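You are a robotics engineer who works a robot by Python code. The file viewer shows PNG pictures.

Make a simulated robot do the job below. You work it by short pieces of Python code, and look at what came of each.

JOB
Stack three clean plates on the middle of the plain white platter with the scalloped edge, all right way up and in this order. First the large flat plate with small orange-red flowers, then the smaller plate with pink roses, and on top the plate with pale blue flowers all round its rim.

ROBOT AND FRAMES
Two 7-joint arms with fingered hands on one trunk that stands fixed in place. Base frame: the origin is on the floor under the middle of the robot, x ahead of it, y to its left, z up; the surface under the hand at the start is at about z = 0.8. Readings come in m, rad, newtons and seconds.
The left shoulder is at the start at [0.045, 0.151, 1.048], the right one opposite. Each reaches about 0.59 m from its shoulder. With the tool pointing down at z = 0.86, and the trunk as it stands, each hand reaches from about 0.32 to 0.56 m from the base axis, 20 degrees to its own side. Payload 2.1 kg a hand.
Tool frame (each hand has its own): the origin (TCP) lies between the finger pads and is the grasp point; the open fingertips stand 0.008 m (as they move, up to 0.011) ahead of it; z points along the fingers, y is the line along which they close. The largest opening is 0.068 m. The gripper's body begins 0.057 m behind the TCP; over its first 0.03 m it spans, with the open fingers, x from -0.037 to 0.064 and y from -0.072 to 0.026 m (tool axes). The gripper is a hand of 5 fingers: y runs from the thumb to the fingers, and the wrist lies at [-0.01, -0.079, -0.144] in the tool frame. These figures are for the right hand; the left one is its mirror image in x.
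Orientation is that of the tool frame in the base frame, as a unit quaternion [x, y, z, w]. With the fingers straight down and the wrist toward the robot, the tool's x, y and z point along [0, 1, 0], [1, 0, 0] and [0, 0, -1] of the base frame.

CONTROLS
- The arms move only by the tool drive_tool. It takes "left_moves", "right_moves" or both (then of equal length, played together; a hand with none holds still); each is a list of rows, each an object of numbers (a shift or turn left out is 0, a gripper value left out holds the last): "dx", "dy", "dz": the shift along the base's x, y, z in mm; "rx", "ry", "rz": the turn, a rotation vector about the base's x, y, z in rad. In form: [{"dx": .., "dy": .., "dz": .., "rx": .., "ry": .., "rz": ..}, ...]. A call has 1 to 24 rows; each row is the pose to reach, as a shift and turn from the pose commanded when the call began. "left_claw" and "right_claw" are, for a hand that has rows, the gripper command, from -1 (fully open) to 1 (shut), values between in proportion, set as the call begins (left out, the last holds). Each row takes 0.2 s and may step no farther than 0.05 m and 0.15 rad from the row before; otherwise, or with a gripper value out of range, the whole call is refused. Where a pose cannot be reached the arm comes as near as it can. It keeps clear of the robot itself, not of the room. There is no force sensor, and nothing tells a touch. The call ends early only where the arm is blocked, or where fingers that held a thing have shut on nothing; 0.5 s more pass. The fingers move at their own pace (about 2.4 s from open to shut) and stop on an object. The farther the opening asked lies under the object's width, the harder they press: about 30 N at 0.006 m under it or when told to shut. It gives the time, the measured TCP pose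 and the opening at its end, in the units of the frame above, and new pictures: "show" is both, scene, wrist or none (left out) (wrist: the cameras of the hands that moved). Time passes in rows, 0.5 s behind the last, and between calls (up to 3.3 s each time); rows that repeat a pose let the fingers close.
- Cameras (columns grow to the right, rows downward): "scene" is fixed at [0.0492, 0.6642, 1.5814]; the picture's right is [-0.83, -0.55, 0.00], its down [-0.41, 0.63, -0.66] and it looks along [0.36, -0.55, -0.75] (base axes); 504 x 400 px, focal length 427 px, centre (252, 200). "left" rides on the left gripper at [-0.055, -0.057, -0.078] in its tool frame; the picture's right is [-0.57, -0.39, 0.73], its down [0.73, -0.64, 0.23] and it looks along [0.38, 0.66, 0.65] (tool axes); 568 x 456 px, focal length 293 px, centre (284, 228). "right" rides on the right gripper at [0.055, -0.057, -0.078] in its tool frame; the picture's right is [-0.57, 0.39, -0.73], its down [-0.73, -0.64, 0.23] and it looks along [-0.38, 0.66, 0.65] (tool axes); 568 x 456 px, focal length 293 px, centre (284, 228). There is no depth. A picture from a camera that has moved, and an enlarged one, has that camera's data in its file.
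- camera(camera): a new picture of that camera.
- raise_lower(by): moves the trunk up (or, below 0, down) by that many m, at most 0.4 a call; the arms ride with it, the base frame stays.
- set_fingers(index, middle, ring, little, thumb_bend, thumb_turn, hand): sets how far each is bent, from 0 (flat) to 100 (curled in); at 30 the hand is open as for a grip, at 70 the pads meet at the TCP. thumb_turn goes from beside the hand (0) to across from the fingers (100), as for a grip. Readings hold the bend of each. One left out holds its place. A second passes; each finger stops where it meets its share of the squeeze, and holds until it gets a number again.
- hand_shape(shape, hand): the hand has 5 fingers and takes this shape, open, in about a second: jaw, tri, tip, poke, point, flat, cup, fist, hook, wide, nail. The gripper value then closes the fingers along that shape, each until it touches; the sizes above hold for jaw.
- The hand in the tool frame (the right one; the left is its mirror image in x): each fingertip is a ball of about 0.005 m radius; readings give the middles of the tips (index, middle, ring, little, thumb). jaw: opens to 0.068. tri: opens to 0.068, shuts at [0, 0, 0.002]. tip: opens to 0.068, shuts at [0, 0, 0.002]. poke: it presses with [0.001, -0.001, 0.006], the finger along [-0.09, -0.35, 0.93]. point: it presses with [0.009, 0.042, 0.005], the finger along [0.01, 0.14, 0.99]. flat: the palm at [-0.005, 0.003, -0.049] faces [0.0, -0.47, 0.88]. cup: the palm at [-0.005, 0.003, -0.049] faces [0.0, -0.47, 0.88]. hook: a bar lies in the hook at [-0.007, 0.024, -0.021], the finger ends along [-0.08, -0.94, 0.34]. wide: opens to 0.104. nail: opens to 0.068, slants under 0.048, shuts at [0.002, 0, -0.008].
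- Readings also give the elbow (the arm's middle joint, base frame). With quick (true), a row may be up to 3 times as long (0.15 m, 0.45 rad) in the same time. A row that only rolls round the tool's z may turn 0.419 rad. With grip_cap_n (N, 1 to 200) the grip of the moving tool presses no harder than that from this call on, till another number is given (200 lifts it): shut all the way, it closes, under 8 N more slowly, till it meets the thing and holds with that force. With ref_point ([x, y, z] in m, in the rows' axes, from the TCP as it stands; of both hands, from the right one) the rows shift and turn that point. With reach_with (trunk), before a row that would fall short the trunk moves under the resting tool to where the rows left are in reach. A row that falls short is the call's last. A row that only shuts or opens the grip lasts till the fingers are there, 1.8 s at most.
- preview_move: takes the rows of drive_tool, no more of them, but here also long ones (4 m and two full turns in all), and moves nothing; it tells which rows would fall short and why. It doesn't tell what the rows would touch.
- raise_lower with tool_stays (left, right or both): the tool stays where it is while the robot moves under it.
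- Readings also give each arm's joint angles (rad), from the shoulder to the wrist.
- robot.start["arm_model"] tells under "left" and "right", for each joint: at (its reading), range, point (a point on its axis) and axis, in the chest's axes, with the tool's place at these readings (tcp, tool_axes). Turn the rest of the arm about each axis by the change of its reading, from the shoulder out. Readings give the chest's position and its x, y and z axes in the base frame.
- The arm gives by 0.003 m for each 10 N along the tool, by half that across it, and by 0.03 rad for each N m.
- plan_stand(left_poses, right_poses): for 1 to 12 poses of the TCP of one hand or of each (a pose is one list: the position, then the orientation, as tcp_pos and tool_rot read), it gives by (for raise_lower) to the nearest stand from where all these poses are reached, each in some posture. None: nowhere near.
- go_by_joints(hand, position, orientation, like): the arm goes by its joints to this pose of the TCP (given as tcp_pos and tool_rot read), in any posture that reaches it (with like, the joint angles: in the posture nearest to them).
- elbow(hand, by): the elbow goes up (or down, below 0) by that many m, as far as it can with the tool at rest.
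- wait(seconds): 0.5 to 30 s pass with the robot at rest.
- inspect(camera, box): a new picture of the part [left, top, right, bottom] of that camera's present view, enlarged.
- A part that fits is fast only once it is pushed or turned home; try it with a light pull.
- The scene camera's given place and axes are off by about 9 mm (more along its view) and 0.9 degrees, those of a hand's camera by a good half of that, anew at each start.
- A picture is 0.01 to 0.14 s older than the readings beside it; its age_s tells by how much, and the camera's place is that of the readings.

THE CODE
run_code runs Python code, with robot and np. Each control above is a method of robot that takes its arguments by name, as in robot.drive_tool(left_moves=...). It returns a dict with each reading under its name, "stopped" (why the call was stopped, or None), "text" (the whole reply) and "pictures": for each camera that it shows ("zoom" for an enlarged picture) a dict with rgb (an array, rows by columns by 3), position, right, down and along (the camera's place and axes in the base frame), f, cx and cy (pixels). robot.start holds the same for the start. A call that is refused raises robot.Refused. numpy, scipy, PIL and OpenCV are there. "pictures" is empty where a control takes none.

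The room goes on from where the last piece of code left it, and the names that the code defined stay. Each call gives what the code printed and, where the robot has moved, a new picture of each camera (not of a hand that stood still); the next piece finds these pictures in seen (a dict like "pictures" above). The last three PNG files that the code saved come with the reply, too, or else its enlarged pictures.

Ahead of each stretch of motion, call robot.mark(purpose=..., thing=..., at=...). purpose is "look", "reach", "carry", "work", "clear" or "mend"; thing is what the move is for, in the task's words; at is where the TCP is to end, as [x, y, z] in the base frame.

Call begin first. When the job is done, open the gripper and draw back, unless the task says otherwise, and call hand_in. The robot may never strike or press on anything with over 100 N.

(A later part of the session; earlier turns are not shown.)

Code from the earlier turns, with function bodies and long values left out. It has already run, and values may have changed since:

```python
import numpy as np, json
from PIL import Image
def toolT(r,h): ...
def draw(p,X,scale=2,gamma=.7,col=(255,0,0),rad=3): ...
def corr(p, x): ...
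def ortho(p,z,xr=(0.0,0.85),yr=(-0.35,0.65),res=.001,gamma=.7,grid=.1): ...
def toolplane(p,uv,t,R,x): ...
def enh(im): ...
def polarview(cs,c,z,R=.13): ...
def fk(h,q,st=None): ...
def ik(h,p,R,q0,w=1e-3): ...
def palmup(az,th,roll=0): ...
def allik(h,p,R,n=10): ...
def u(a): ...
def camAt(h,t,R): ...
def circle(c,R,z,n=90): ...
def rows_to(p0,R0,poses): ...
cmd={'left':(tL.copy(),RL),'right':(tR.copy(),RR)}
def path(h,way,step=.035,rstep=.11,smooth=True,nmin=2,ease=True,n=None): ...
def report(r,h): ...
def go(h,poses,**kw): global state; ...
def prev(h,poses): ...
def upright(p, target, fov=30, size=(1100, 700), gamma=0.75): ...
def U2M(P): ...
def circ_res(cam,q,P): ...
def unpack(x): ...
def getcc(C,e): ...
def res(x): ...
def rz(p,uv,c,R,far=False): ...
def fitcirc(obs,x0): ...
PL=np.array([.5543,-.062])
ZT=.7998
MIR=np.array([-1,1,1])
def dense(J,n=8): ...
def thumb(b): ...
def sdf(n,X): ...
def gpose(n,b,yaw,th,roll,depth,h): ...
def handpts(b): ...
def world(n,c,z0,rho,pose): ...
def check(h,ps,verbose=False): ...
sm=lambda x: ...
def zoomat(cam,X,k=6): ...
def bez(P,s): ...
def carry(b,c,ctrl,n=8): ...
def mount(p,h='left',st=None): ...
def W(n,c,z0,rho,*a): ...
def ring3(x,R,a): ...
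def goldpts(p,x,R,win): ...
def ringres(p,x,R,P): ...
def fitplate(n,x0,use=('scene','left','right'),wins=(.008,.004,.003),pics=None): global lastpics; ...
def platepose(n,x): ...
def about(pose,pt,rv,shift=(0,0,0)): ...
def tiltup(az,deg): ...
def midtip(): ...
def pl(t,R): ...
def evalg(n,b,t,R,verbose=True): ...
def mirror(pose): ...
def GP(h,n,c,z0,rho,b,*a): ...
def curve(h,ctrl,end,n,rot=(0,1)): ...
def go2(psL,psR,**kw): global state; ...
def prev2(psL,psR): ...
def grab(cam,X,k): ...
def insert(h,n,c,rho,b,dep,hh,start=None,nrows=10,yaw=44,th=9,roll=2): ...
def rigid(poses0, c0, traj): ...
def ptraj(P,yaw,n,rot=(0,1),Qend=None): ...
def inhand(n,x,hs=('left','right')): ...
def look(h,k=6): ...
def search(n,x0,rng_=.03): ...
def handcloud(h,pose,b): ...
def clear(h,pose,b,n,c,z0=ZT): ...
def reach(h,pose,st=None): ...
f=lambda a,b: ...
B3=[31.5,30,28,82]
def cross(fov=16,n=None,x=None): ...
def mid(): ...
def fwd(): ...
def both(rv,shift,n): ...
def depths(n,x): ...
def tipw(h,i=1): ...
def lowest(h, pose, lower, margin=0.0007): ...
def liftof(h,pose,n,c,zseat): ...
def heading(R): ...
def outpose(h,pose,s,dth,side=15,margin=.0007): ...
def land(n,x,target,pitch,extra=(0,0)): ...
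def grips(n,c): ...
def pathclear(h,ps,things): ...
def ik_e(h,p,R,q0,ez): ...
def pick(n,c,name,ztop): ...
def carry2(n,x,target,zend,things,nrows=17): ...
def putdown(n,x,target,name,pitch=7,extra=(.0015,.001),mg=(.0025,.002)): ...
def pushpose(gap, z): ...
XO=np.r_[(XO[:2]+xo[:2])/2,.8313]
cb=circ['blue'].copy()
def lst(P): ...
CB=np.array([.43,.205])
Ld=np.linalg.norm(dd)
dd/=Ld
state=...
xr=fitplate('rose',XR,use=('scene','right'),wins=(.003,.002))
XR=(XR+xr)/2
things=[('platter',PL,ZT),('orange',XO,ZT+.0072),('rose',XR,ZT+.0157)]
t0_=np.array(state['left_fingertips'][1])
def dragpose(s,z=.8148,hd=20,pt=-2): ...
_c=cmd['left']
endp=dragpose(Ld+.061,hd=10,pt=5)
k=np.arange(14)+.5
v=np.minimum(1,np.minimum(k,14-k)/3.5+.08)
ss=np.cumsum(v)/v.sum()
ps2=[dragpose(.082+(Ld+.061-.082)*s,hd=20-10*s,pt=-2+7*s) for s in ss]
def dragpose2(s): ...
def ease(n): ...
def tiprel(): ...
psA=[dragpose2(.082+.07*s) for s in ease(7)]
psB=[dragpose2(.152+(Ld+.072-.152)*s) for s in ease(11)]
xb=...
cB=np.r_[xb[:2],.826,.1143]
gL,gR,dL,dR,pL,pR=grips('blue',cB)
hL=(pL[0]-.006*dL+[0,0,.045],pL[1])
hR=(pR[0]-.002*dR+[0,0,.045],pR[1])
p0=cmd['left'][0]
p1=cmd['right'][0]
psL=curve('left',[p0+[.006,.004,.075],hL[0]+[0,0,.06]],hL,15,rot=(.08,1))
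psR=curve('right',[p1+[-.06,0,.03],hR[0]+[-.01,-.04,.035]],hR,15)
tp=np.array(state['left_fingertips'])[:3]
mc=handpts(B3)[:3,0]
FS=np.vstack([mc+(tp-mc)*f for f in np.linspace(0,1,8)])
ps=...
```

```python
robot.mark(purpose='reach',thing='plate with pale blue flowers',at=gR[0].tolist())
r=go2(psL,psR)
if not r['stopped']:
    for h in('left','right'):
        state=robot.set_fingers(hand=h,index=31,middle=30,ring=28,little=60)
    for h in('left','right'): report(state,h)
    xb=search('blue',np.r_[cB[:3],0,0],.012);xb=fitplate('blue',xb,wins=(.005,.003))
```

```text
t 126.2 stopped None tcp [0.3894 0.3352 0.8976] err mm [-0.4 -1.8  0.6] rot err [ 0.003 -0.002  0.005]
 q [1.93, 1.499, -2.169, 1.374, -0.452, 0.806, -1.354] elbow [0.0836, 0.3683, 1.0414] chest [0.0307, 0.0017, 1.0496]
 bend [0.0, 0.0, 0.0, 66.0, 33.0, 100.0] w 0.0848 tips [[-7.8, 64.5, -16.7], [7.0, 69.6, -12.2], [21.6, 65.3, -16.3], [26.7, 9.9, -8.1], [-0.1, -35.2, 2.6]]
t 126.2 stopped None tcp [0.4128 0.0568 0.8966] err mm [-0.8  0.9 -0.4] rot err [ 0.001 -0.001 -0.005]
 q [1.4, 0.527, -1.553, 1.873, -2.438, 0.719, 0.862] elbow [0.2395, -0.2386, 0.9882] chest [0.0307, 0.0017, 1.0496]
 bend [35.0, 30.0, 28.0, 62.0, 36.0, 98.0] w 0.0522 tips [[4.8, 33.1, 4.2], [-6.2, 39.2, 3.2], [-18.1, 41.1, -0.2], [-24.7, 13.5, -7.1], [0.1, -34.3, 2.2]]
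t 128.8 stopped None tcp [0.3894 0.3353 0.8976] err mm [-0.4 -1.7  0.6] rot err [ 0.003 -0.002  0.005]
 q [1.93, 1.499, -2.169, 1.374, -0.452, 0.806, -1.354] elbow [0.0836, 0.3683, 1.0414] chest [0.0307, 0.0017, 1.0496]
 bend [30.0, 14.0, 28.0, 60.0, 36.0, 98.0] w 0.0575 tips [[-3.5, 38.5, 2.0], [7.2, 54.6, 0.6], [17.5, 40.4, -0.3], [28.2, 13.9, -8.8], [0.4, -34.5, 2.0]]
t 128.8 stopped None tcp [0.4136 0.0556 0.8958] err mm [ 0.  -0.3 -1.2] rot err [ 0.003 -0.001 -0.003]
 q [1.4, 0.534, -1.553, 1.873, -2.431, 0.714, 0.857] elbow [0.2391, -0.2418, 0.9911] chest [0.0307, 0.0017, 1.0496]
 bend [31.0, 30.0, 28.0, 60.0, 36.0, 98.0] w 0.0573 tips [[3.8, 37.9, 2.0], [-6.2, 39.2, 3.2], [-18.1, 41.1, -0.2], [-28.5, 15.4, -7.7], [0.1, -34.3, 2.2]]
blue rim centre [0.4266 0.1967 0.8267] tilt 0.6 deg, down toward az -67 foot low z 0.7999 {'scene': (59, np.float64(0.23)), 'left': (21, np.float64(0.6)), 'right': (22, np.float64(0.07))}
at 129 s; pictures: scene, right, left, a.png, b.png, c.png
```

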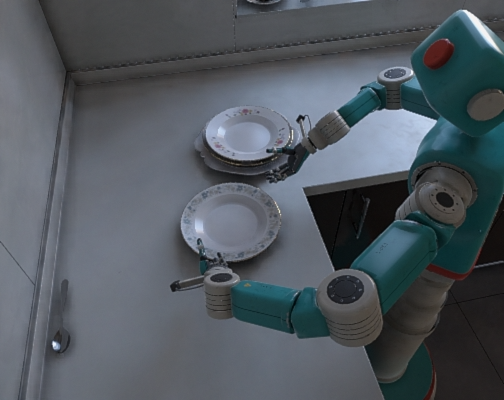

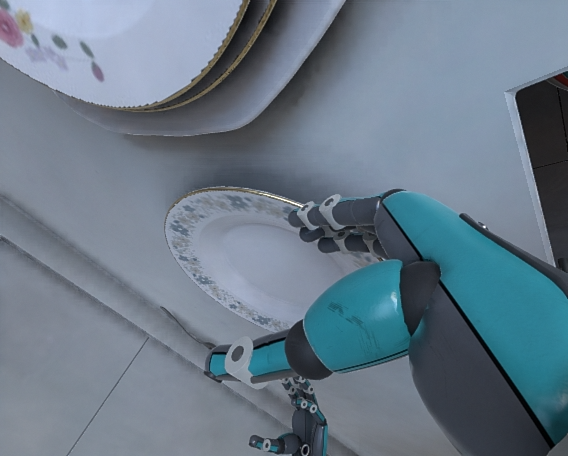

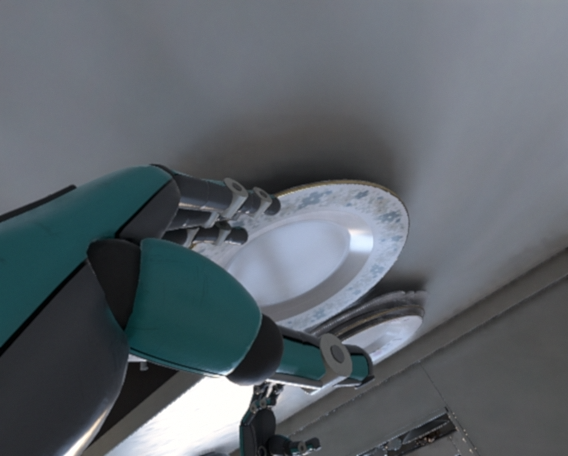

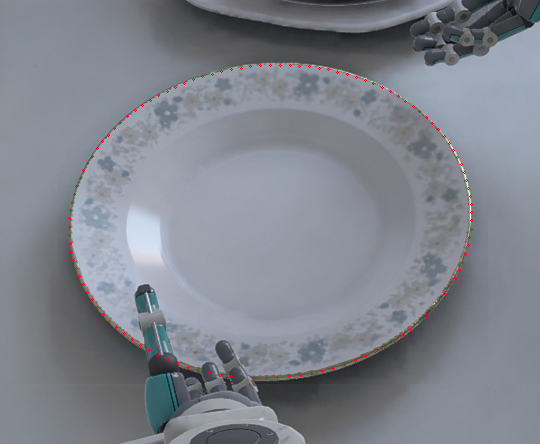

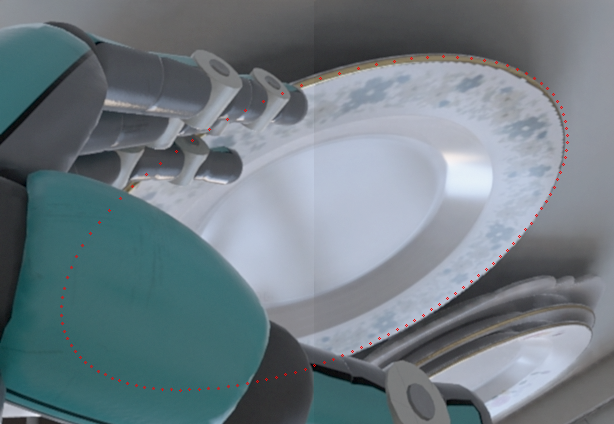

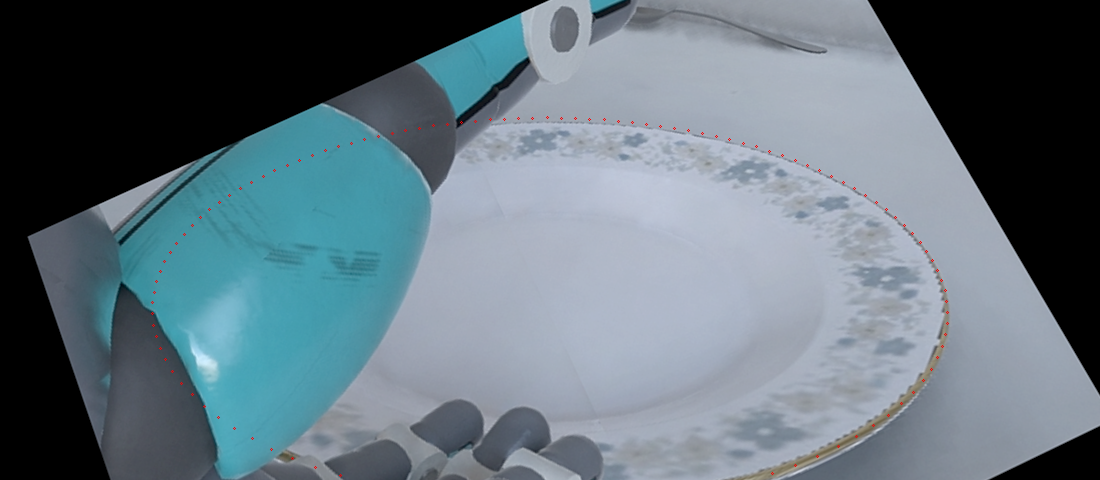

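```python
state=robot.set_fingers(hand='left',middle=30);report(state,'left')
```

```text
t 130.1 stopped None tcp [0.3894 0.3353 0.8976] err mm [-0.4 -1.7  0.6] rot err [ 0.003 -0.002  0.005]
 q [1.93, 1.499, -2.169, 1.374, -0.452, 0.806, -1.354] elbow [0.0836, 0.3683, 1.0414] chest [0.0307, 0.0018, 1.0496]
 bend [30.0, 29.0, 28.0, 60.0, 36.0, 98.0] w 0.0575 tips [[-3.5, 38.5, 2.0], [7.2, 40.0, 3.5], [17.5, 40.4, -0.3], [28.2, 13.9, -8.8], [0.4, -34.5, 2.0]]
at 130 s; pictures: scene
```

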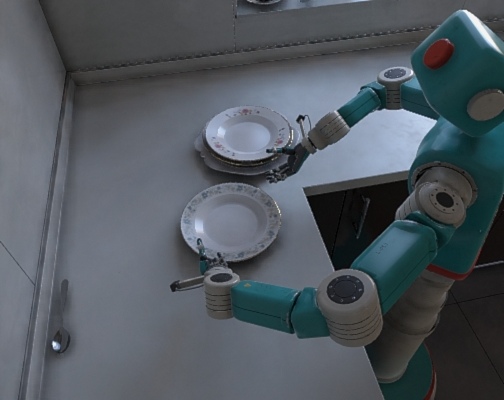

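```python
cB=np.r_[.4267,.1966,.826,.1143];NAME='plate with pale blue flowers'
gL,gR,dL,dR,pL,pR=grips('blue',cB)
def appr(h,g,p_,d): return path(h,[(p_[0]+[0,0,.006],p_[1]),(p_[0]+.005*d,p_[1]),(g[0]-.02*d+[0,0,.001],g[1]),g],n=14)
psL=appr('left',gL,pL,dL);psR=appr('right',gR,pR,dR)
cl_=[pathclear('left',psL,[('blue',cB,ZT)]),pathclear('right',psR,[('blue',cB,ZT)]),pathclear('right',psR,things)];print(*cl_,sep='\n')
ok=False
if min(cl_[0][:10].min(),cl_[1][:10].min())>.0015 and prev2(psL,psR):
    robot.mark(purpose='reach',thing=NAME,at=gR[0].tolist())
    r=go2(psL,psR)
    xb=fitplate('blue',np.r_[cB[:3],0,0],wins=(.006,.003));d_=depths('blue',xb);inhand('blue',xb)
    if not(r['stopped'] or min(d_[:2])<22 or d_[2]>15):
        robot.mark(purpose='carry',thing=NAME,at=[XR[0]-.012,XR[1]-.105,.89])
        pp=both(tiltup(fwd(),7),[0,0,.02],6)
        if prev2(*pp):
            r=go2(*pp)
            xb=fitplate('blue',xb+[-.001,0,.018,0,0],wins=(.012,.006,.003));d_=depths('blue',xb);inhand('blue',xb)
            ok=not(r['stopped'] or min(d_[:2])<20 or d_[2]>16 or np.hypot(*xb[3:])>.07)
print('picked',ok)
if ok:
    first='right' if d_[1]<d_[0]+1 else 'left'
    tgB=XR[:2]+[-.002,-.008 if first=='right' else .008]
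    xb,ok=carry2('blue',xb,tgB,.881,things,nrows=18);print('carried',ok,first)
```

```text
[ 0.028  0.024  0.019  0.013  0.009  0.007  0.006  0.005  0.004  0.003  0.001  0.    -0.    -0.001]
[ 0.027  0.023  0.017  0.012  0.008  0.007  0.006  0.005  0.004  0.003  0.001  0.    -0.    -0.001]
[0.044 0.041 0.038 0.034 0.032 0.031 0.032 0.033 0.033 0.034 0.036 0.037 0.038 0.039]
every row is in reach
t 133.4 stopped None tcp [0.4125 0.2929 0.8479] err mm [-0.8 -1.2 -1.1] rot err [ 0.003 -0.002  0.005]
 q [1.684, 1.319, -2.154, 1.388, -0.168, 0.565, -1.581] elbow [0.1199, 0.3579, 1.0361] chest [0.0299, 0.0016, 1.0508]
 bend [30.0, 30.0, 28.0, 60.0, 36.0, 98.0] w 0.0577 tips [[-3.5, 38.5, 2.0], [7.9, 40.0, 2.8], [17.5, 40.4, -0.3], [28.2, 13.9, -8.8], [0.1, -34.7, 2.4]]
t 133.4 stopped None tcp [0.4284 0.0991 0.8489] err mm [-0.3  0.9 -0.1] rot err [ 0.     0.002 -0.004]
 q [1.285, 0.297, -1.588, 1.553, -2.546, 0.609, 0.857] elbow [0.2416, -0.1899, 0.9661] chest [0.0299, 0.0016, 1.0508]
 bend [31.0, 30.0, 28.0, 59.0, 36.0, 98.0] w 0.0573 tips [[3.8, 37.9, 2.0], [-6.2, 39.2, 3.2], [-17.6, 41.4, -1.7], [-29.0, 15.5, -8.2], [0.1, -34.3, 2.2]]
blue rim centre [0.427  0.1968 0.8265] tilt 0.2 deg, down toward az 23 foot low z 0.8002 {'scene': (55, np.float64(0.15)), 'left': (22, np.float64(0.3)), 'right': (24, np.float64(0.19))}
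  mid-tip depth L,R, chord offset [26.7 26.3 10.8]
left depth [18.8 27.2 30.5 26.8 16.5] gap [ 3.8  2.3  0.8 10.1 52.6] u [ 5.  13.8 18.5] v [ -0.9  -8.4 -17.3]
right depth [18.2 26.  29.1 27.4 15.4] gap [ 2.7  1.1  1.6  9.7 52.6] u [ 5.4 13.5 18.4] v [ -0.9  -7.  -18.6]
every row is in reach
t 135.2 stopped None tcp [0.4076 0.293  0.8685] err mm [-1.  -0.8 -0.7] rot err [-0.001  0.     0.007]
 q [1.658, 1.408, -2.075, 1.484, -0.126, 0.517, -1.71] elbow [0.1035, 0.3639, 1.0343] chest [0.0304, 0.0018, 1.0508]
 bend [29.0, 28.0, 25.0, 58.0, 36.0, 98.0] w 0.0585 tips [[-4.1, 39.4, 1.5], [6.5, 39.7, 2.6], [18.0, 42.8, -0.6], [28.3, 15.5, -6.8], [0.1, -34.7, 2.4]]
t 135.2 stopped None tcp [0.4236 0.0976 0.8681] err mm [-0.4 -0.2 -1.1] rot err [-0.002  0.001 -0.005]
 q [1.241, 0.33, -1.529, 1.662, -2.74, 0.679, 0.904] elbow [0.2388, -0.1979, 0.9582] chest [0.0304, 0.0018, 1.0508]
 bend [31.0, 29.0, 27.0, 62.0, 36.0, 98.0] w 0.0565 tips [[2.6, 37.4, 2.3], [-7.1, 39.1, 4.0], [-19.1, 42.6, 0.1], [-28.1, 12.9, -8.1], [0.1, -34.3, 2.2]]
blue rim centre [0.4254 0.1957 0.8441] tilt 4.2 deg, down toward az 178 foot low z 0.8136 {'scene': (63, np.float64(0.34)), 'left': (23, np.float64(0.39)), 'right': (24, np.float64(0.25))}
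  mid-tip depth L,R, chord offset [25.4 26.2 10.4]
left depth [16.7 24.8 29.4 27.3 15.3] gap [ 0.9 -1.4  0.  11.9 56.6] u [ 4.2 12.3 18.2] v [  2.3  -4.5 -15. ]
right depth [19.  27.  31.5 26.4 14.8] gap [ 0.3 -0.7  0.5 12.3 54. ] u [ 6.9 15.  20.8] v [  1.7  -4.1 -15.4]
picked False
at 135 s; pictures: scene, right, left, a.png, b.png, c.png
```

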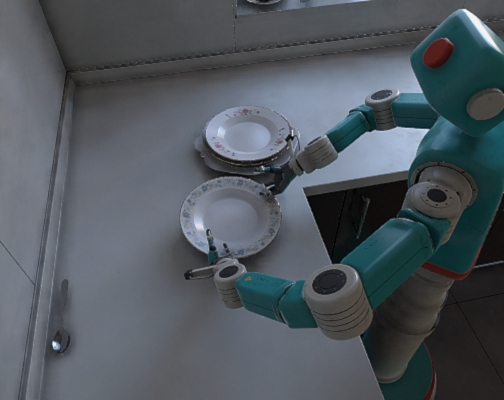

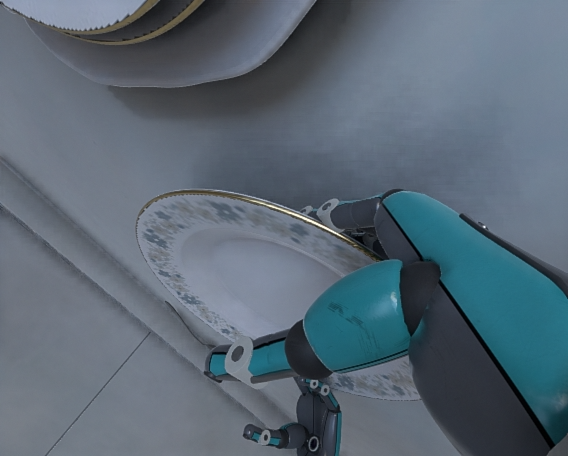

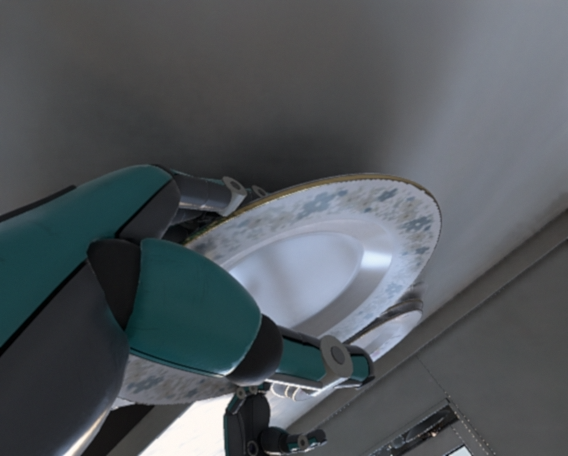

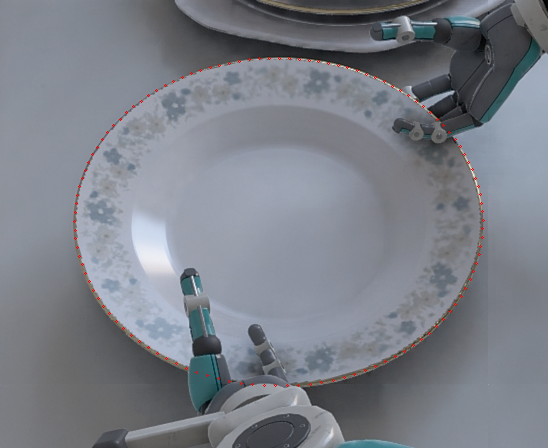

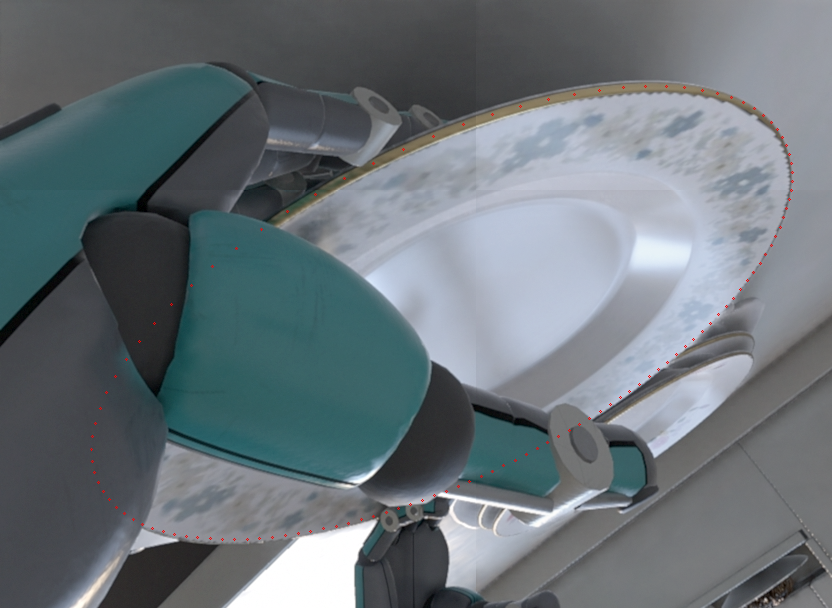

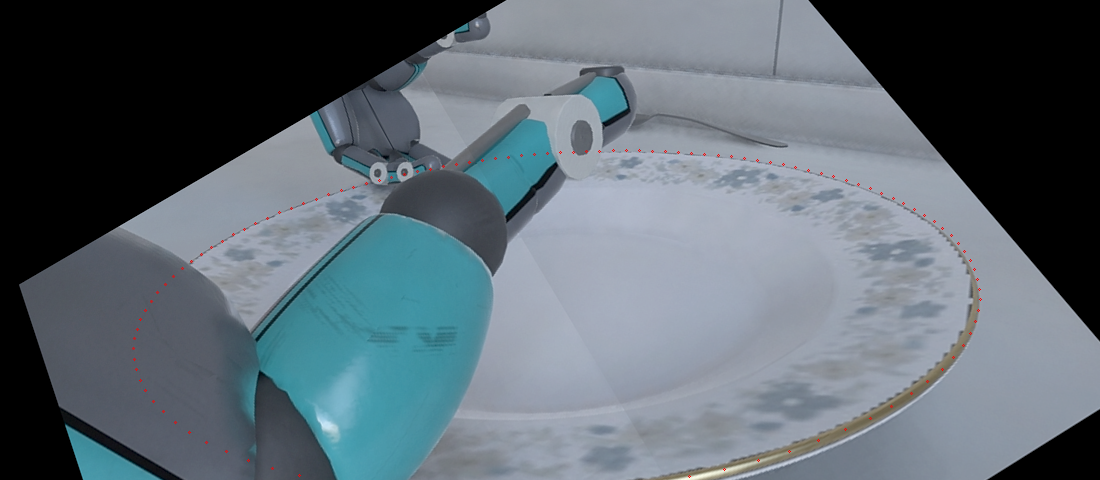

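```python
robot.mark(purpose='carry',thing=NAME,at=[XR[0]-.012,XR[1]-.1,.89])
xb,ok=carry2('blue',xb,XR[:2]+[-.003,0],.886,things,nrows=18);print('carried',ok)
```

```text
max step [0.0229 0.0074]
clear hands 0.02 plate 0.02165346348052558
every row is in reach
t 139.4 stopped None tcp [0.5472 0.0308 0.9102] err mm [ 1.1 -2.3 -0.9] rot err [-0.001 -0.001  0.004]
 q [1.733, 0.396, -2.077, 1.059, -0.454, 0.208, -0.901] elbow [0.2584, 0.2153, 1.0491] chest [0.0325, 0.0005, 1.0504]
 bend [28.0, 36.0, 32.0, 61.0, 36.0, 98.0] w 0.0592 tips [[-5.7, 39.0, 2.4], [5.9, 33.0, 2.6], [16.9, 36.7, 0.8], [26.7, 13.3, -7.9], [0.1, -34.7, 2.4]]
t 139.4 stopped None tcp [ 0.5428 -0.1661  0.9091] err mm [ 1.9 -2.7 -2. ] rot err [-0.001  0.002 -0.003]
 q [1.384, 0.754, -1.353, 1.012, -1.019, 0.616, -0.897] elbow [0.2135, -0.2856, 1.0021] chest [0.0325, 0.0005, 1.0504]
 bend [38.0, 35.0, 32.0, 60.0, 36.0, 98.0] w 0.05 tips [[3.1, 29.7, 3.8], [-7.4, 34.0, 4.0], [-19.6, 36.8, 0.7], [-27.0, 13.8, -6.8], [0.1, -34.3, 2.2]]
blue rim centre [ 0.5569 -0.0734  0.8826] tilt 6.0 deg, down toward az 168 foot low z 0.8502 {'scene': (43, np.float64(0.22)), 'left': (9, np.float64(1.04)), 'right': (13, np.float64(1.11))}
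  mid-tip depth L,R, chord offset [19.5 30.6 13.9]
left depth [10.5 18.2 23.6 19.9 10.4] gap [-2.3 -3.2 -4.9 17.3 60.2] u [ 2.8 10.7 17.2] v [  2.   -6.1 -15.3]
right depth [23.6 31.2 35.7 30.7 18.7] gap [-3.8 -5.2 -5.  15.4 56.9] u [ 7.6 15.4 21.7] v [  1.1  -6.5 -17.7]
carried True
at 140 s; pictures: scene, right, left, a.png, b.png, c.png
```

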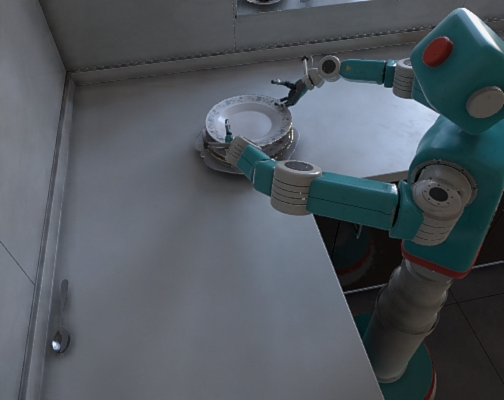

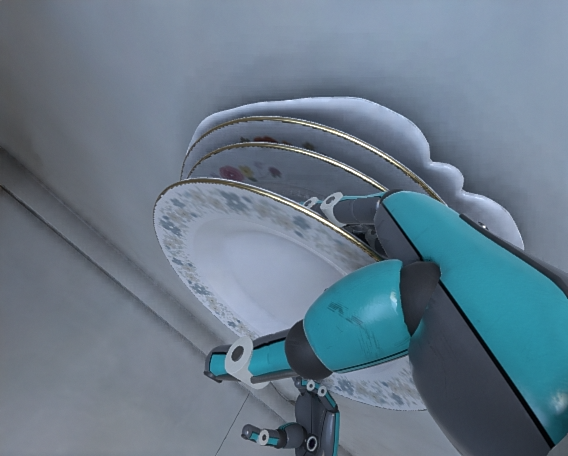

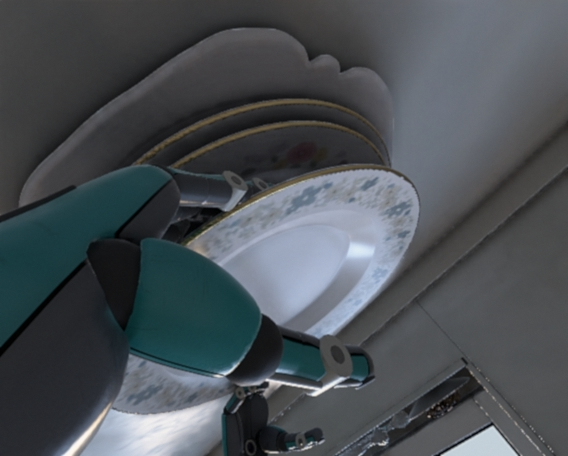

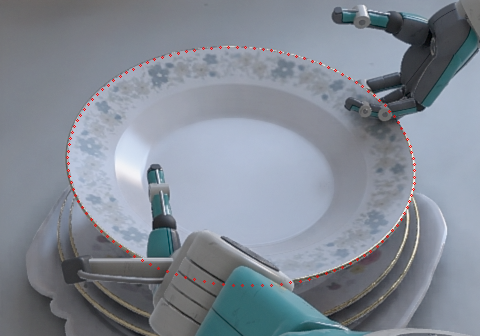

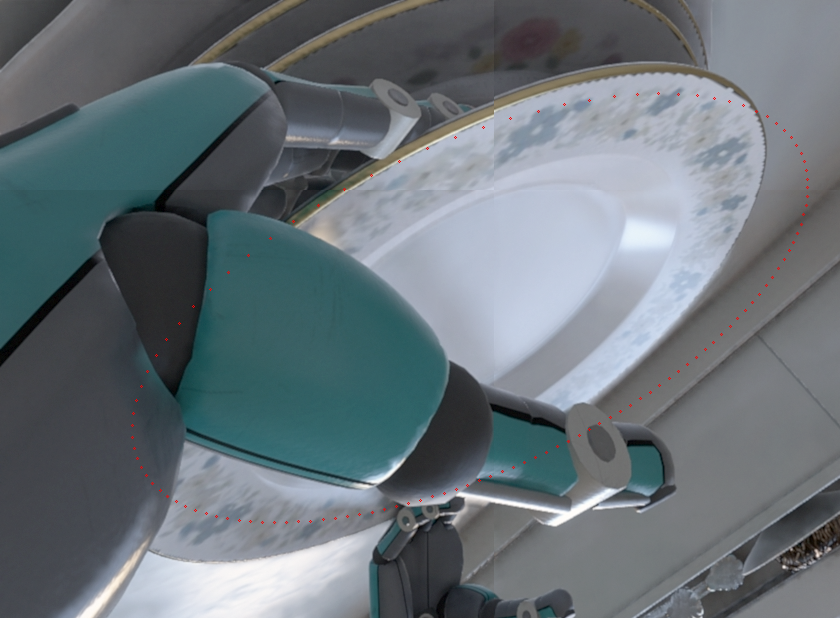

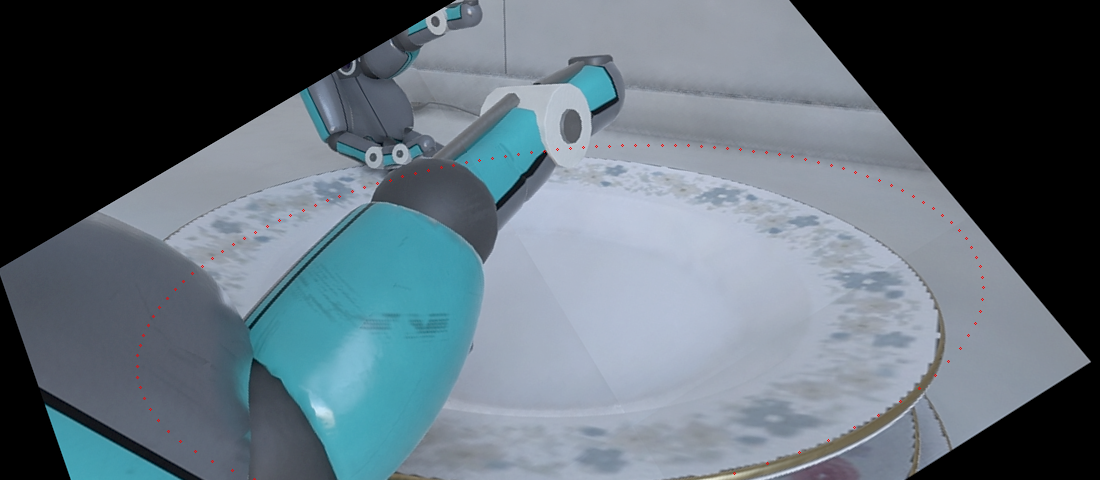

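```python
LP=dict(lastpics)
for ty in(.04,.07,.1):
    x_=fitplate('blue',np.r_[.557,-.069,.886,0,ty],wins=(.005,.003,.002),pics=LP)
    depths('blue',x_)
xb=fitplate('blue',np.r_[.557,-.069,.886,0,.06],wins=(.005,.003,.002));depths('blue',xb);inhand('blue',xb)
```

```text
blue rim centre [ 0.5572 -0.072   0.8806] tilt 1.7 deg, down toward az 79 foot low z 0.8526 {'scene': (16, np.float64(0.98)), 'left': (19, np.float64(0.36)), 'right': (13, np.float64(0.21))}
  mid-tip depth L,R, chord offset [20.9 29.5 12.6]
blue rim centre [ 0.5531 -0.069   0.8808] tilt 2.5 deg, down toward az 4 foot low z 0.8520 {'scene': (11, np.float64(1.35)), 'left': (21, np.float64(0.12)), 'right': (22, np.float64(0.12))}
  mid-tip depth L,R, chord offset [24.5 26.8  7.4]
blue rim centre [ 0.5531 -0.069   0.8808] tilt 2.5 deg, down toward az 4 foot low z 0.8520 {'scene': (11, np.float64(1.28)), 'left': (21, np.float64(0.12)), 'right': (22, np.float64(0.1))}
  mid-tip depth L,R, chord offset [24.5 26.8  7.4]
blue rim centre [ 0.5534 -0.0687  0.8807] tilt 2.5 deg, down toward az 1 foot low z 0.8520 {'scene': (36, np.float64(0.18)), 'left': (21, np.float64(0.2)), 'right': (22, np.float64(0.13))}
  mid-tip depth L,R, chord offset [24.8 26.5  7.7]
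left depth [15.4 23.2 29.1 24.4 13.4] gap [-3.3 -3.2 -5.9 14.  59.5] u [ 5.5 12.6 18.7] v [12.5  3.1 -6. ]
right depth [19.2 27.  32.4 27.3 14.7] gap [-2.2 -4.5 -6.6 13.  57.9] u [ 7.7 15.1 20.8] v [10.2  2.8 -8.3]
at 140 s; pictures: a.png, b.png, c.png
```

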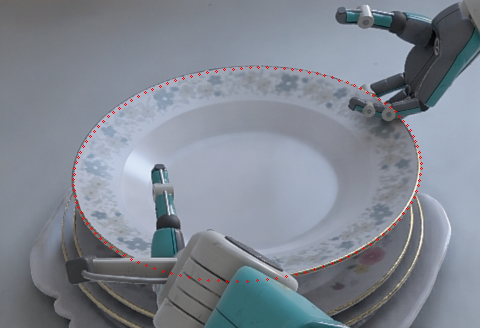

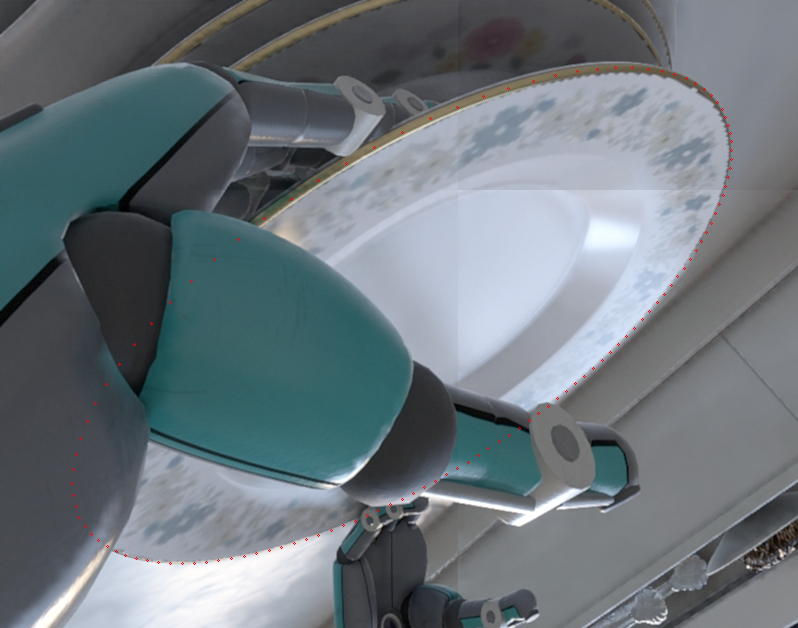

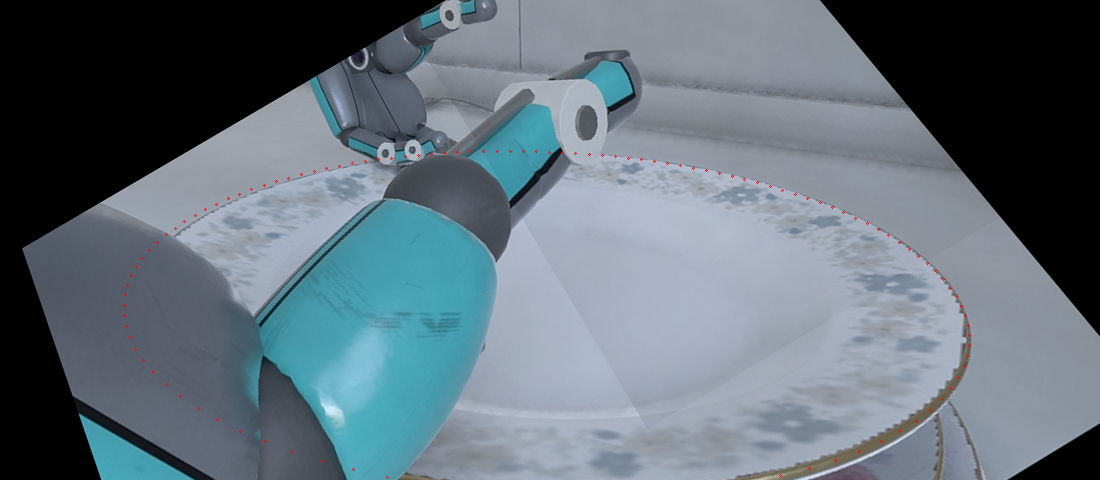

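```python
lower=things
tgB=XR[:2]+[-.002,.007];xb_=xb.copy();xb_[:2]=[.554,-.068]
P2=land('blue',xb_,tgB,7,(.001,.0015))
pp=[path(h,[P2[h]],n=7) for h in('left','right')]
sched={'left':[(.004,3),(.011,6),(.018,8),(.024,9),(.029,9),(.033,9),(.037,9),(.041,8),(.044,7),(.046,6)]+[(.046,6)]*8,
       'right':[(0,1.5),(0,3),(0,5),(0,7),(0,8.5),(0,10),(0,10),(.002,10),(.007,10),(.014,10),(.021,10),(.028,10),(.034,10),(.040,10),(.046,10),(.052,9),(.057,8),(.060,7)]}
ww=[[outpose(h,P2[h],s,d,25,.002) for s,d in sched[h]] for h in('left','right')]
for h,w,p_ in zip(('left','right'),ww,pp):
    M_=1 if h=='left' else MIR
    print(h,'tip z',np.array([(o[0]+o[1].apply(handpts(B3)[1,3]*M_))[2] for o in [cmd[h],P2[h]]+w]).round(4),'reach',max(reach(h,o) for o in w))
    print(' real tips',np.array([(o[0]+o[1].apply(np.array(state[h+'_fingertips'])[:3]))[:,2] for o in [P2[h],w[4],w[11]]]).round(4).tolist())
    print(' clear',pathclear(h,p_+w,things))
    q=np.array(state[h+'_joint angles']);Q=[]
    for P_ in p_+w[::2]:
        q,e=ik(h,*P_,q);Q.append(q)
    print(' q6',np.array(Q)[:,5].round(2))
prev2(pp[0][-3:]+ww[0],pp[1][-3:]+ww[1])
```

```text
{'left': np.float64(-0.02075000000000006), 'right': np.float64(-0.023500000000000063)}
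left tip z [0.8724 0.8526 0.8521 0.8511 0.8499 0.8491 0.8466 0.8466 0.8466 0.8466 0.8466 0.8466 0.8466 0.8466 0.8466 0.8466 0.8466 0.8466 0.8466 0.8466] reach 0.40530369255315396
 real tips [[0.8518, 0.8588, 0.856], [0.8459, 0.8528, 0.8503], [0.8459, 0.8528, 0.8503]]
 clear [0.018 0.015 0.012 0.009 0.006 0.004 0.002 0.002 0.002 0.002 0.002 0.004 0.008 0.012 0.016 0.017 0.017 0.017 0.017 0.017 0.017 0.017 0.017 0.017 0.017]
 q6 [0.25 0.28 0.31 0.34 0.37 0.4  0.42 0.47 0.55 0.56 0.55 0.5  0.49 0.49 0.49 0.49]
right tip z [0.8724 0.8504 0.8491 0.8484 0.8474 0.8464 0.8456 0.8449 0.8449 0.8454 0.8466 0.8484 0.8501 0.8509 0.8504 0.8499 0.8444 0.8444 0.8444 0.8444] reach 0.412144577987828
 real tips [[0.8591, 0.8557, 0.8539], [0.8541, 0.8508, 0.8495], [0.8593, 0.856, 0.8548]]
 clear [0.018 0.015 0.012 0.009 0.007 0.004 0.003 0.002 0.002 0.002 0.002 0.002 0.002 0.002 0.002 0.002 0.002 0.002 0.002 0.002 0.002 0.002 0.008 0.01  0.012]
 q6 [0.62 0.63 0.65 0.67 0.69 0.7  0.71 0.73 0.78 0.84 0.86 0.87 0.88 0.88 0.89 0.87]
every row is in reach
at 140 s; pictures: scene
```

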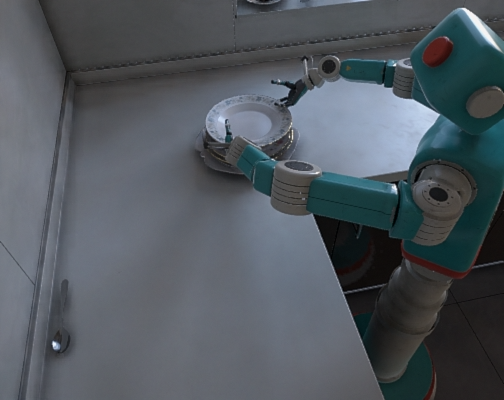

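```python
def settip(h,o,z):
    M_=1 if h=='left' else MIR
    return o[0]+[0,0,z-(o[0]+o[1].apply(handpts(B3)[1,3]*M_))[2]],o[1]
for i,z in zip(range(4,18),[.8472,.8452,.844]+[.8436]*11): ww[0][i]=settip('left',ww[0][i],z)
for i,z in zip(range(14,18),[.8485,.8462,.8448,.8444]): ww[1][i]=settip('right',ww[1][i],z)
print(pathclear('left',ww[0],things),pathclear('right',ww[1],things))
robot.mark(purpose='carry',thing=NAME,at=P2['right'][0].tolist())
r=go2(*pp)
for c_n,f_n in zip(('left','right'),'de'):
    Image.fromarray(robot.camera(camera=c_n)['pictures'][c_n]['rgb']).save('land_'+c_n+'.png')
if not r['stopped']:
    robot.mark(purpose='clear',thing=NAME,at=ww[1][-1][0].tolist())
    r=go2(*ww)
    xb=search('blue',np.r_[XR[:2],.851,0,0],.02);print(xb);xb=fitplate('blue',xb,wins=(.004,.003,.002))
```

```text
[0.002 0.002 0.002 0.002 0.004 0.007 0.011 0.014 0.014 0.014 0.014 0.014 0.014 0.014 0.014 0.014 0.014 0.014] [0.002 0.002 0.002 0.002 0.002 0.002 0.002 0.002 0.002 0.002 0.002 0.002 0.002 0.002 0.004 0.008 0.01  0.012]
t 141.9 stopped None tcp [0.5521 0.0384 0.8911] err mm [ 1.8 -3.5 -0. ] rot err [0.001 0.002 0.002]
 q [1.686, 0.342, -2.063, 0.881, -0.428, 0.398, -0.881] elbow [0.2604, 0.2019, 1.0397] chest [0.0327, 0.0006, 1.0504]
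 bend [31.0, 37.0, 33.0, 57.0, 36.0, 98.0] w 0.058 tips [[-18.1, 35.6, 2.2], [5.1, 32.3, 2.7], [15.4, 35.4, 0.9], [27.0, 17.7, -7.6], [-0.3, -34.0, 2.1]]
t 141.9 stopped None tcp [ 0.5463 -0.1558  0.8876] err mm [ 1.1 -1.2 -1.3] rot err [-0.     0.002  0.002]
 q [1.398, 0.646, -1.377, 0.846, -1.009, 0.724, -0.874] elbow [0.2289, -0.2626, 1.0025] chest [0.0327, 0.0006, 1.0504]
 bend [31.0, 36.0, 30.0, 61.0, 36.0, 98.0] w 0.0584 tips [[2.0, 38.6, 0.4], [-8.0, 33.4, 1.0], [-19.3, 39.2, 0.3], [-27.0, 13.8, -6.8], [0.1, -34.3, 2.2]]
t 147.2 stopped None tcp [0.5364 0.0803 0.8812] err mm [-0.3 -1.7 -1.1] rot err [-0.003  0.002 -0.002]
 q [1.749, 0.473, -2.143, 1.0, -0.471, 0.457, -0.841] elbow [0.2504, 0.23, 1.0501] chest [0.0307, 0.0004, 1.0516]
 bend [31.0, 32.0, 29.0, 61.0, 36.0, 98.0] w 0.0575 tips [[-23.5, 33.9, 0.9], [6.8, 36.5, 4.4], [18.0, 41.1, -0.6], [27.8, 14.9, -8.5], [-0.3, -35.5, 1.8]]
t 147.2 stopped None tcp [ 0.5241 -0.207   0.8824] err mm [-0.2 -0.7 -0.6] rot err [-0.005  0.001  0.001]
 q [1.435, 0.778, -1.417, 0.883, -1.038, 0.86, -0.859] elbow [0.2148, -0.2881, 1.0129] chest [0.0307, 0.0004, 1.0516]
 bend [31.0, 30.0, 28.0, 61.0, 36.0, 98.0] w 0.0581 tips [[0.9, 39.1, 0.6], [-7.3, 39.0, 2.8], [-17.3, 40.2, -0.1], [-27.0, 13.8, -6.8], [0.1, -34.3, 2.2]]
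[ 0.5535 -0.0661  0.851   0.      0.    ]
blue rim centre [ 0.5527 -0.0659  0.8498] tilt 1.0 deg, down toward az -44 foot low z 0.8226 {'scene': (28, np.float64(0.4)), 'left': (24, np.float64(0.21)), 'right': (29, np.float64(0.04))}
at 147 s; pictures: scene, right, left, a.png, b.png, c.png
```

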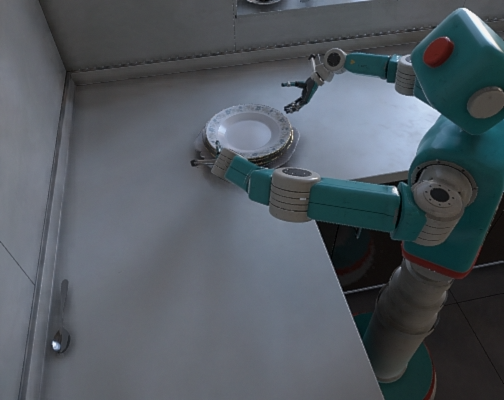

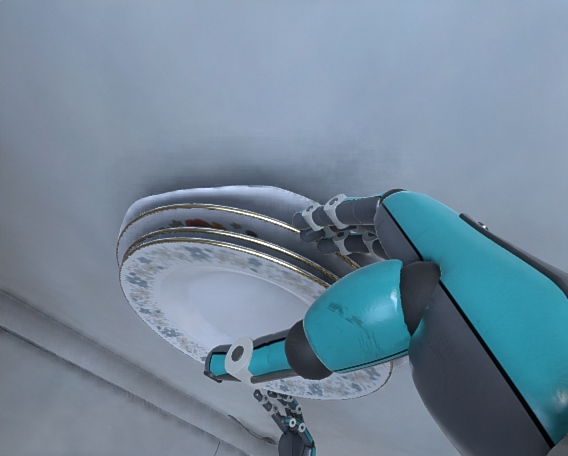

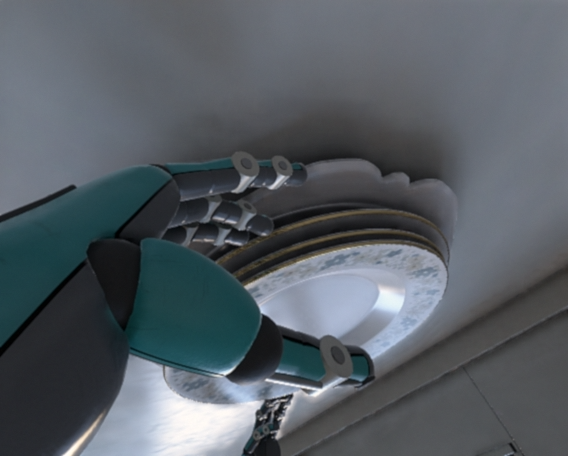

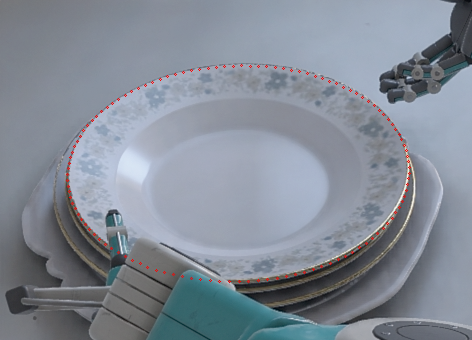

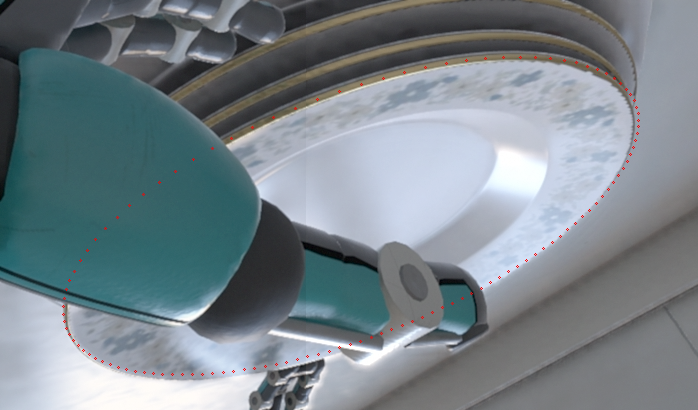

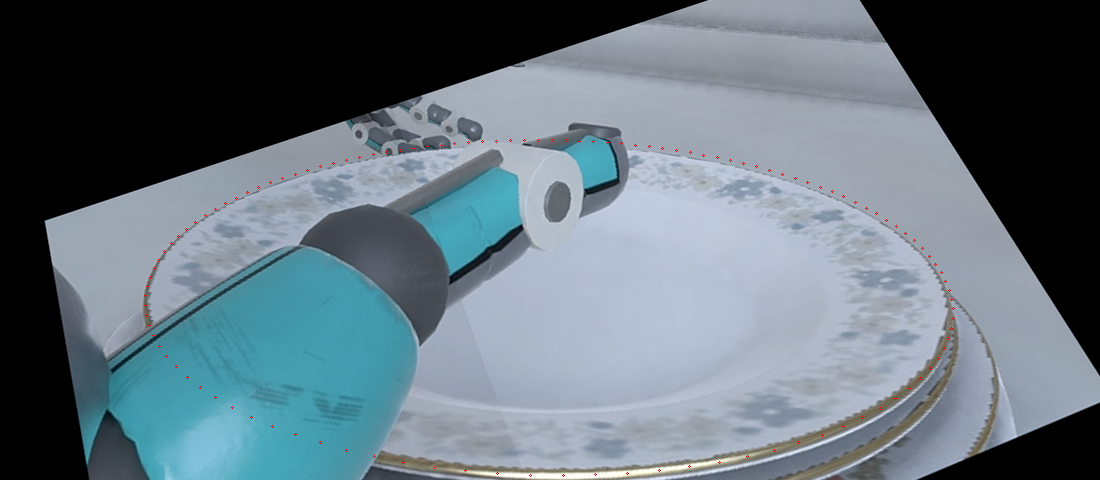

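```python
xo2=fitplate('orange',np.r_[XO[:3],0,0],wins=(.003,.002))
xr2=fitplate('rose',np.r_[XR[:3],0,0],wins=(.003,.002))
xb2=fitplate('blue',np.r_[xb[:2],.849,0,0],use=('scene','right'),wins=(.003,.002))
for n_,x_ in(('orange',xo2),('rose',xr2),('blue',xb2)): print(n_,((x_[:2]-PL)*1000).round(1))
for h in('left','right'):
    t,R=toolT(state,h);T=t+R.apply(state[h+'_fingertips']);print(h,np.hypot(*(T[:,:2]-xb[:2]).T).round(4),T[:,2].round(4))
```

```text
orange rim centre [ 0.5576 -0.0682  0.8315] tilt 0.7 deg, down toward az -71 foot low z 0.8064 {'scene': (40, np.float64(0.25)), 'left': (24, np.float64(0.4)), 'right': (24, np.float64(0.07))}
rose rim centre [ 0.5545 -0.0669  0.8416] tilt 0.7 deg, down toward az -34 foot low z 0.8147 {'scene': (33, np.float64(0.38)), 'left': (24, np.float64(0.18)), 'right': (25, np.float64(0.2))}
blue rim centre [ 0.5529 -0.0652  0.8459] tilt 1.3 deg, down toward az 55 foot low z 0.8183 {'scene': (37, np.float64(0.28)), 'right': (30, np.float64(0.15))}
orange [ 3.3 -6.2]
rose [ 0.2 -4.9]
blue [-1.4 -3.2]
left [0.1624 0.1399 0.1378 0.139  0.1458] [0.8454 0.8452 0.8421 0.8697 0.9162]
right [0.1454 0.1389 0.1361 0.1359 0.1412] [0.8435 0.8441 0.844  0.8717 0.9161]
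at 147 s; pictures: a.png, b.png, c.png
```

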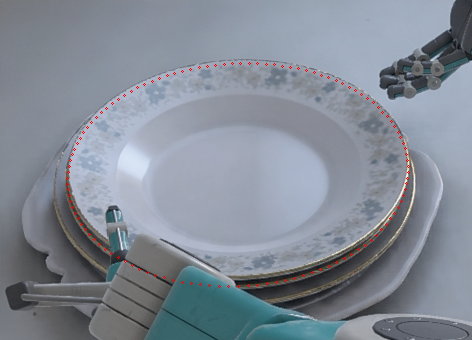

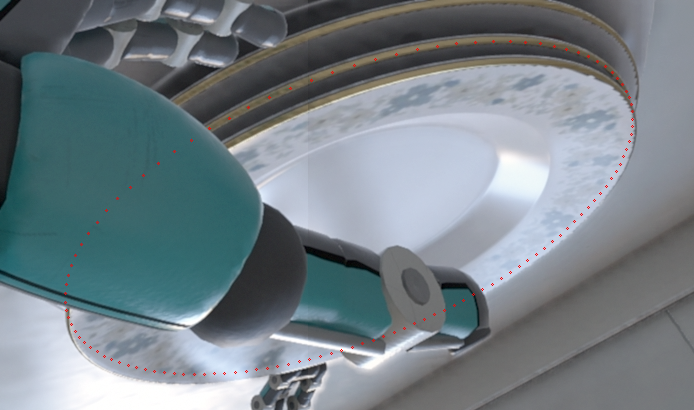

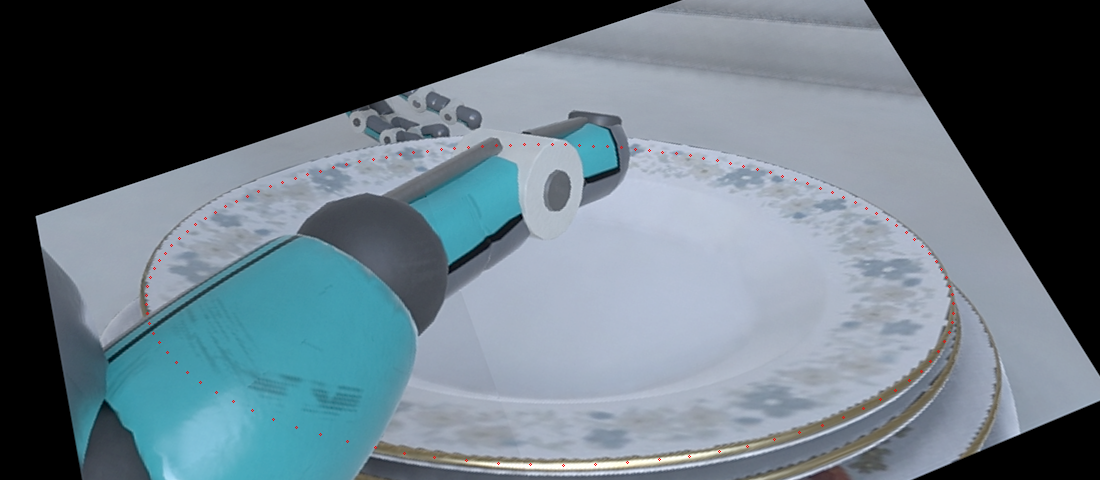

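```python
eL=(np.array([.42,.19,.965]),palmup(-35,10,-3));eR_=(np.array([.41,-.275,.965]),palmup(30,10,3))
psL=curve('left',[cmd['left'][0]+[-.02,.04,.025]],eL,10);psR=curve('right',[cmd['right'][0]+[-.025,-.03,.025]],eR_,10)
print(pathclear('left',psL,things+[('blue',xb,ZT+.023)]),pathclear('right',psR,things+[('blue',xb,ZT+.023)]))
if prev2(psL,psR):
    robot.mark(purpose='clear',thing=NAME,at=eR_[0].tolist())
    r=go2(psL,psR,left_claw=-1,right_claw=-1)
A=np.linspace(0,6.28,60)
Z=grab('scene',ring3(np.r_[PL,.828,0,0],.165,A),6);Image.fromarray(Z['rgb']).save('a.png')
ims=[]
for h in('left','right'):
    Z=grab(h,ring3(np.r_[PL,.83,0,0],.17,A),4)
    if Z: ims.append(upright(Z,np.r_[PL,.83],55,(1000,480),.8)['rgb'])
Image.fromarray(np.vstack(ims)).save('b.png')
now=robot.camera(camera='scene')['pictures']['scene']['rgb'];was=robot.start['pictures']['scene']['rgb']
Image.fromarray(np.hstack([was,now])).resize((1512,600),Image.LANCZOS).save('c.png')
```

```text
[0.018 0.027 0.044 0.063 0.083 0.104 0.125 0.146 0.16  0.166] [0.017 0.027 0.042 0.059 0.075 0.093 0.11  0.128 0.14  0.145]
every row is in reach
t 150.4 stopped None tcp [0.4189 0.1896 0.966 ] err mm [-1.1 -0.4  1. ] rot err [ 0.001 -0.001  0.006]
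 q [2.56, 1.141, -2.559, 1.918, -1.213, 0.565, -0.066] elbow [0.1259, 0.3419, 1.1155] chest [0.0295, -0.0003, 1.0494]
 bend [32.0, 30.0, 29.0, 33.0, 31.0, 97.0] w 0.066 tips [[-4.9, 37.7, 2.1], [7.0, 38.9, 2.0], [18.2, 39.9, 0.8], [28.4, 35.2, -10.9], [-0.2, -39.3, 0.9]]
t 150.4 stopped None tcp [ 0.4103 -0.2749  0.965 ] err mm [0.3 0.1 0. ] rot err [-0.002 -0.002  0.003]
 q [1.682, 1.464, -1.473, 1.749, -1.316, 0.942, -0.281] elbow [0.0952, -0.3653, 1.0506] chest [0.0295, -0.0003, 1.0494]
 bend [32.0, 30.0, 31.0, 30.0, 31.0, 97.0] w 0.0659 tips [[4.2, 39.0, 0.4], [-7.3, 39.0, 2.8], [-18.6, 37.5, -0.5], [-27.5, 36.9, -13.1], [-0.8, -38.7, 1.4]]
at 150 s; pictures: scene, right, left, a.png, b.png, c.png
```

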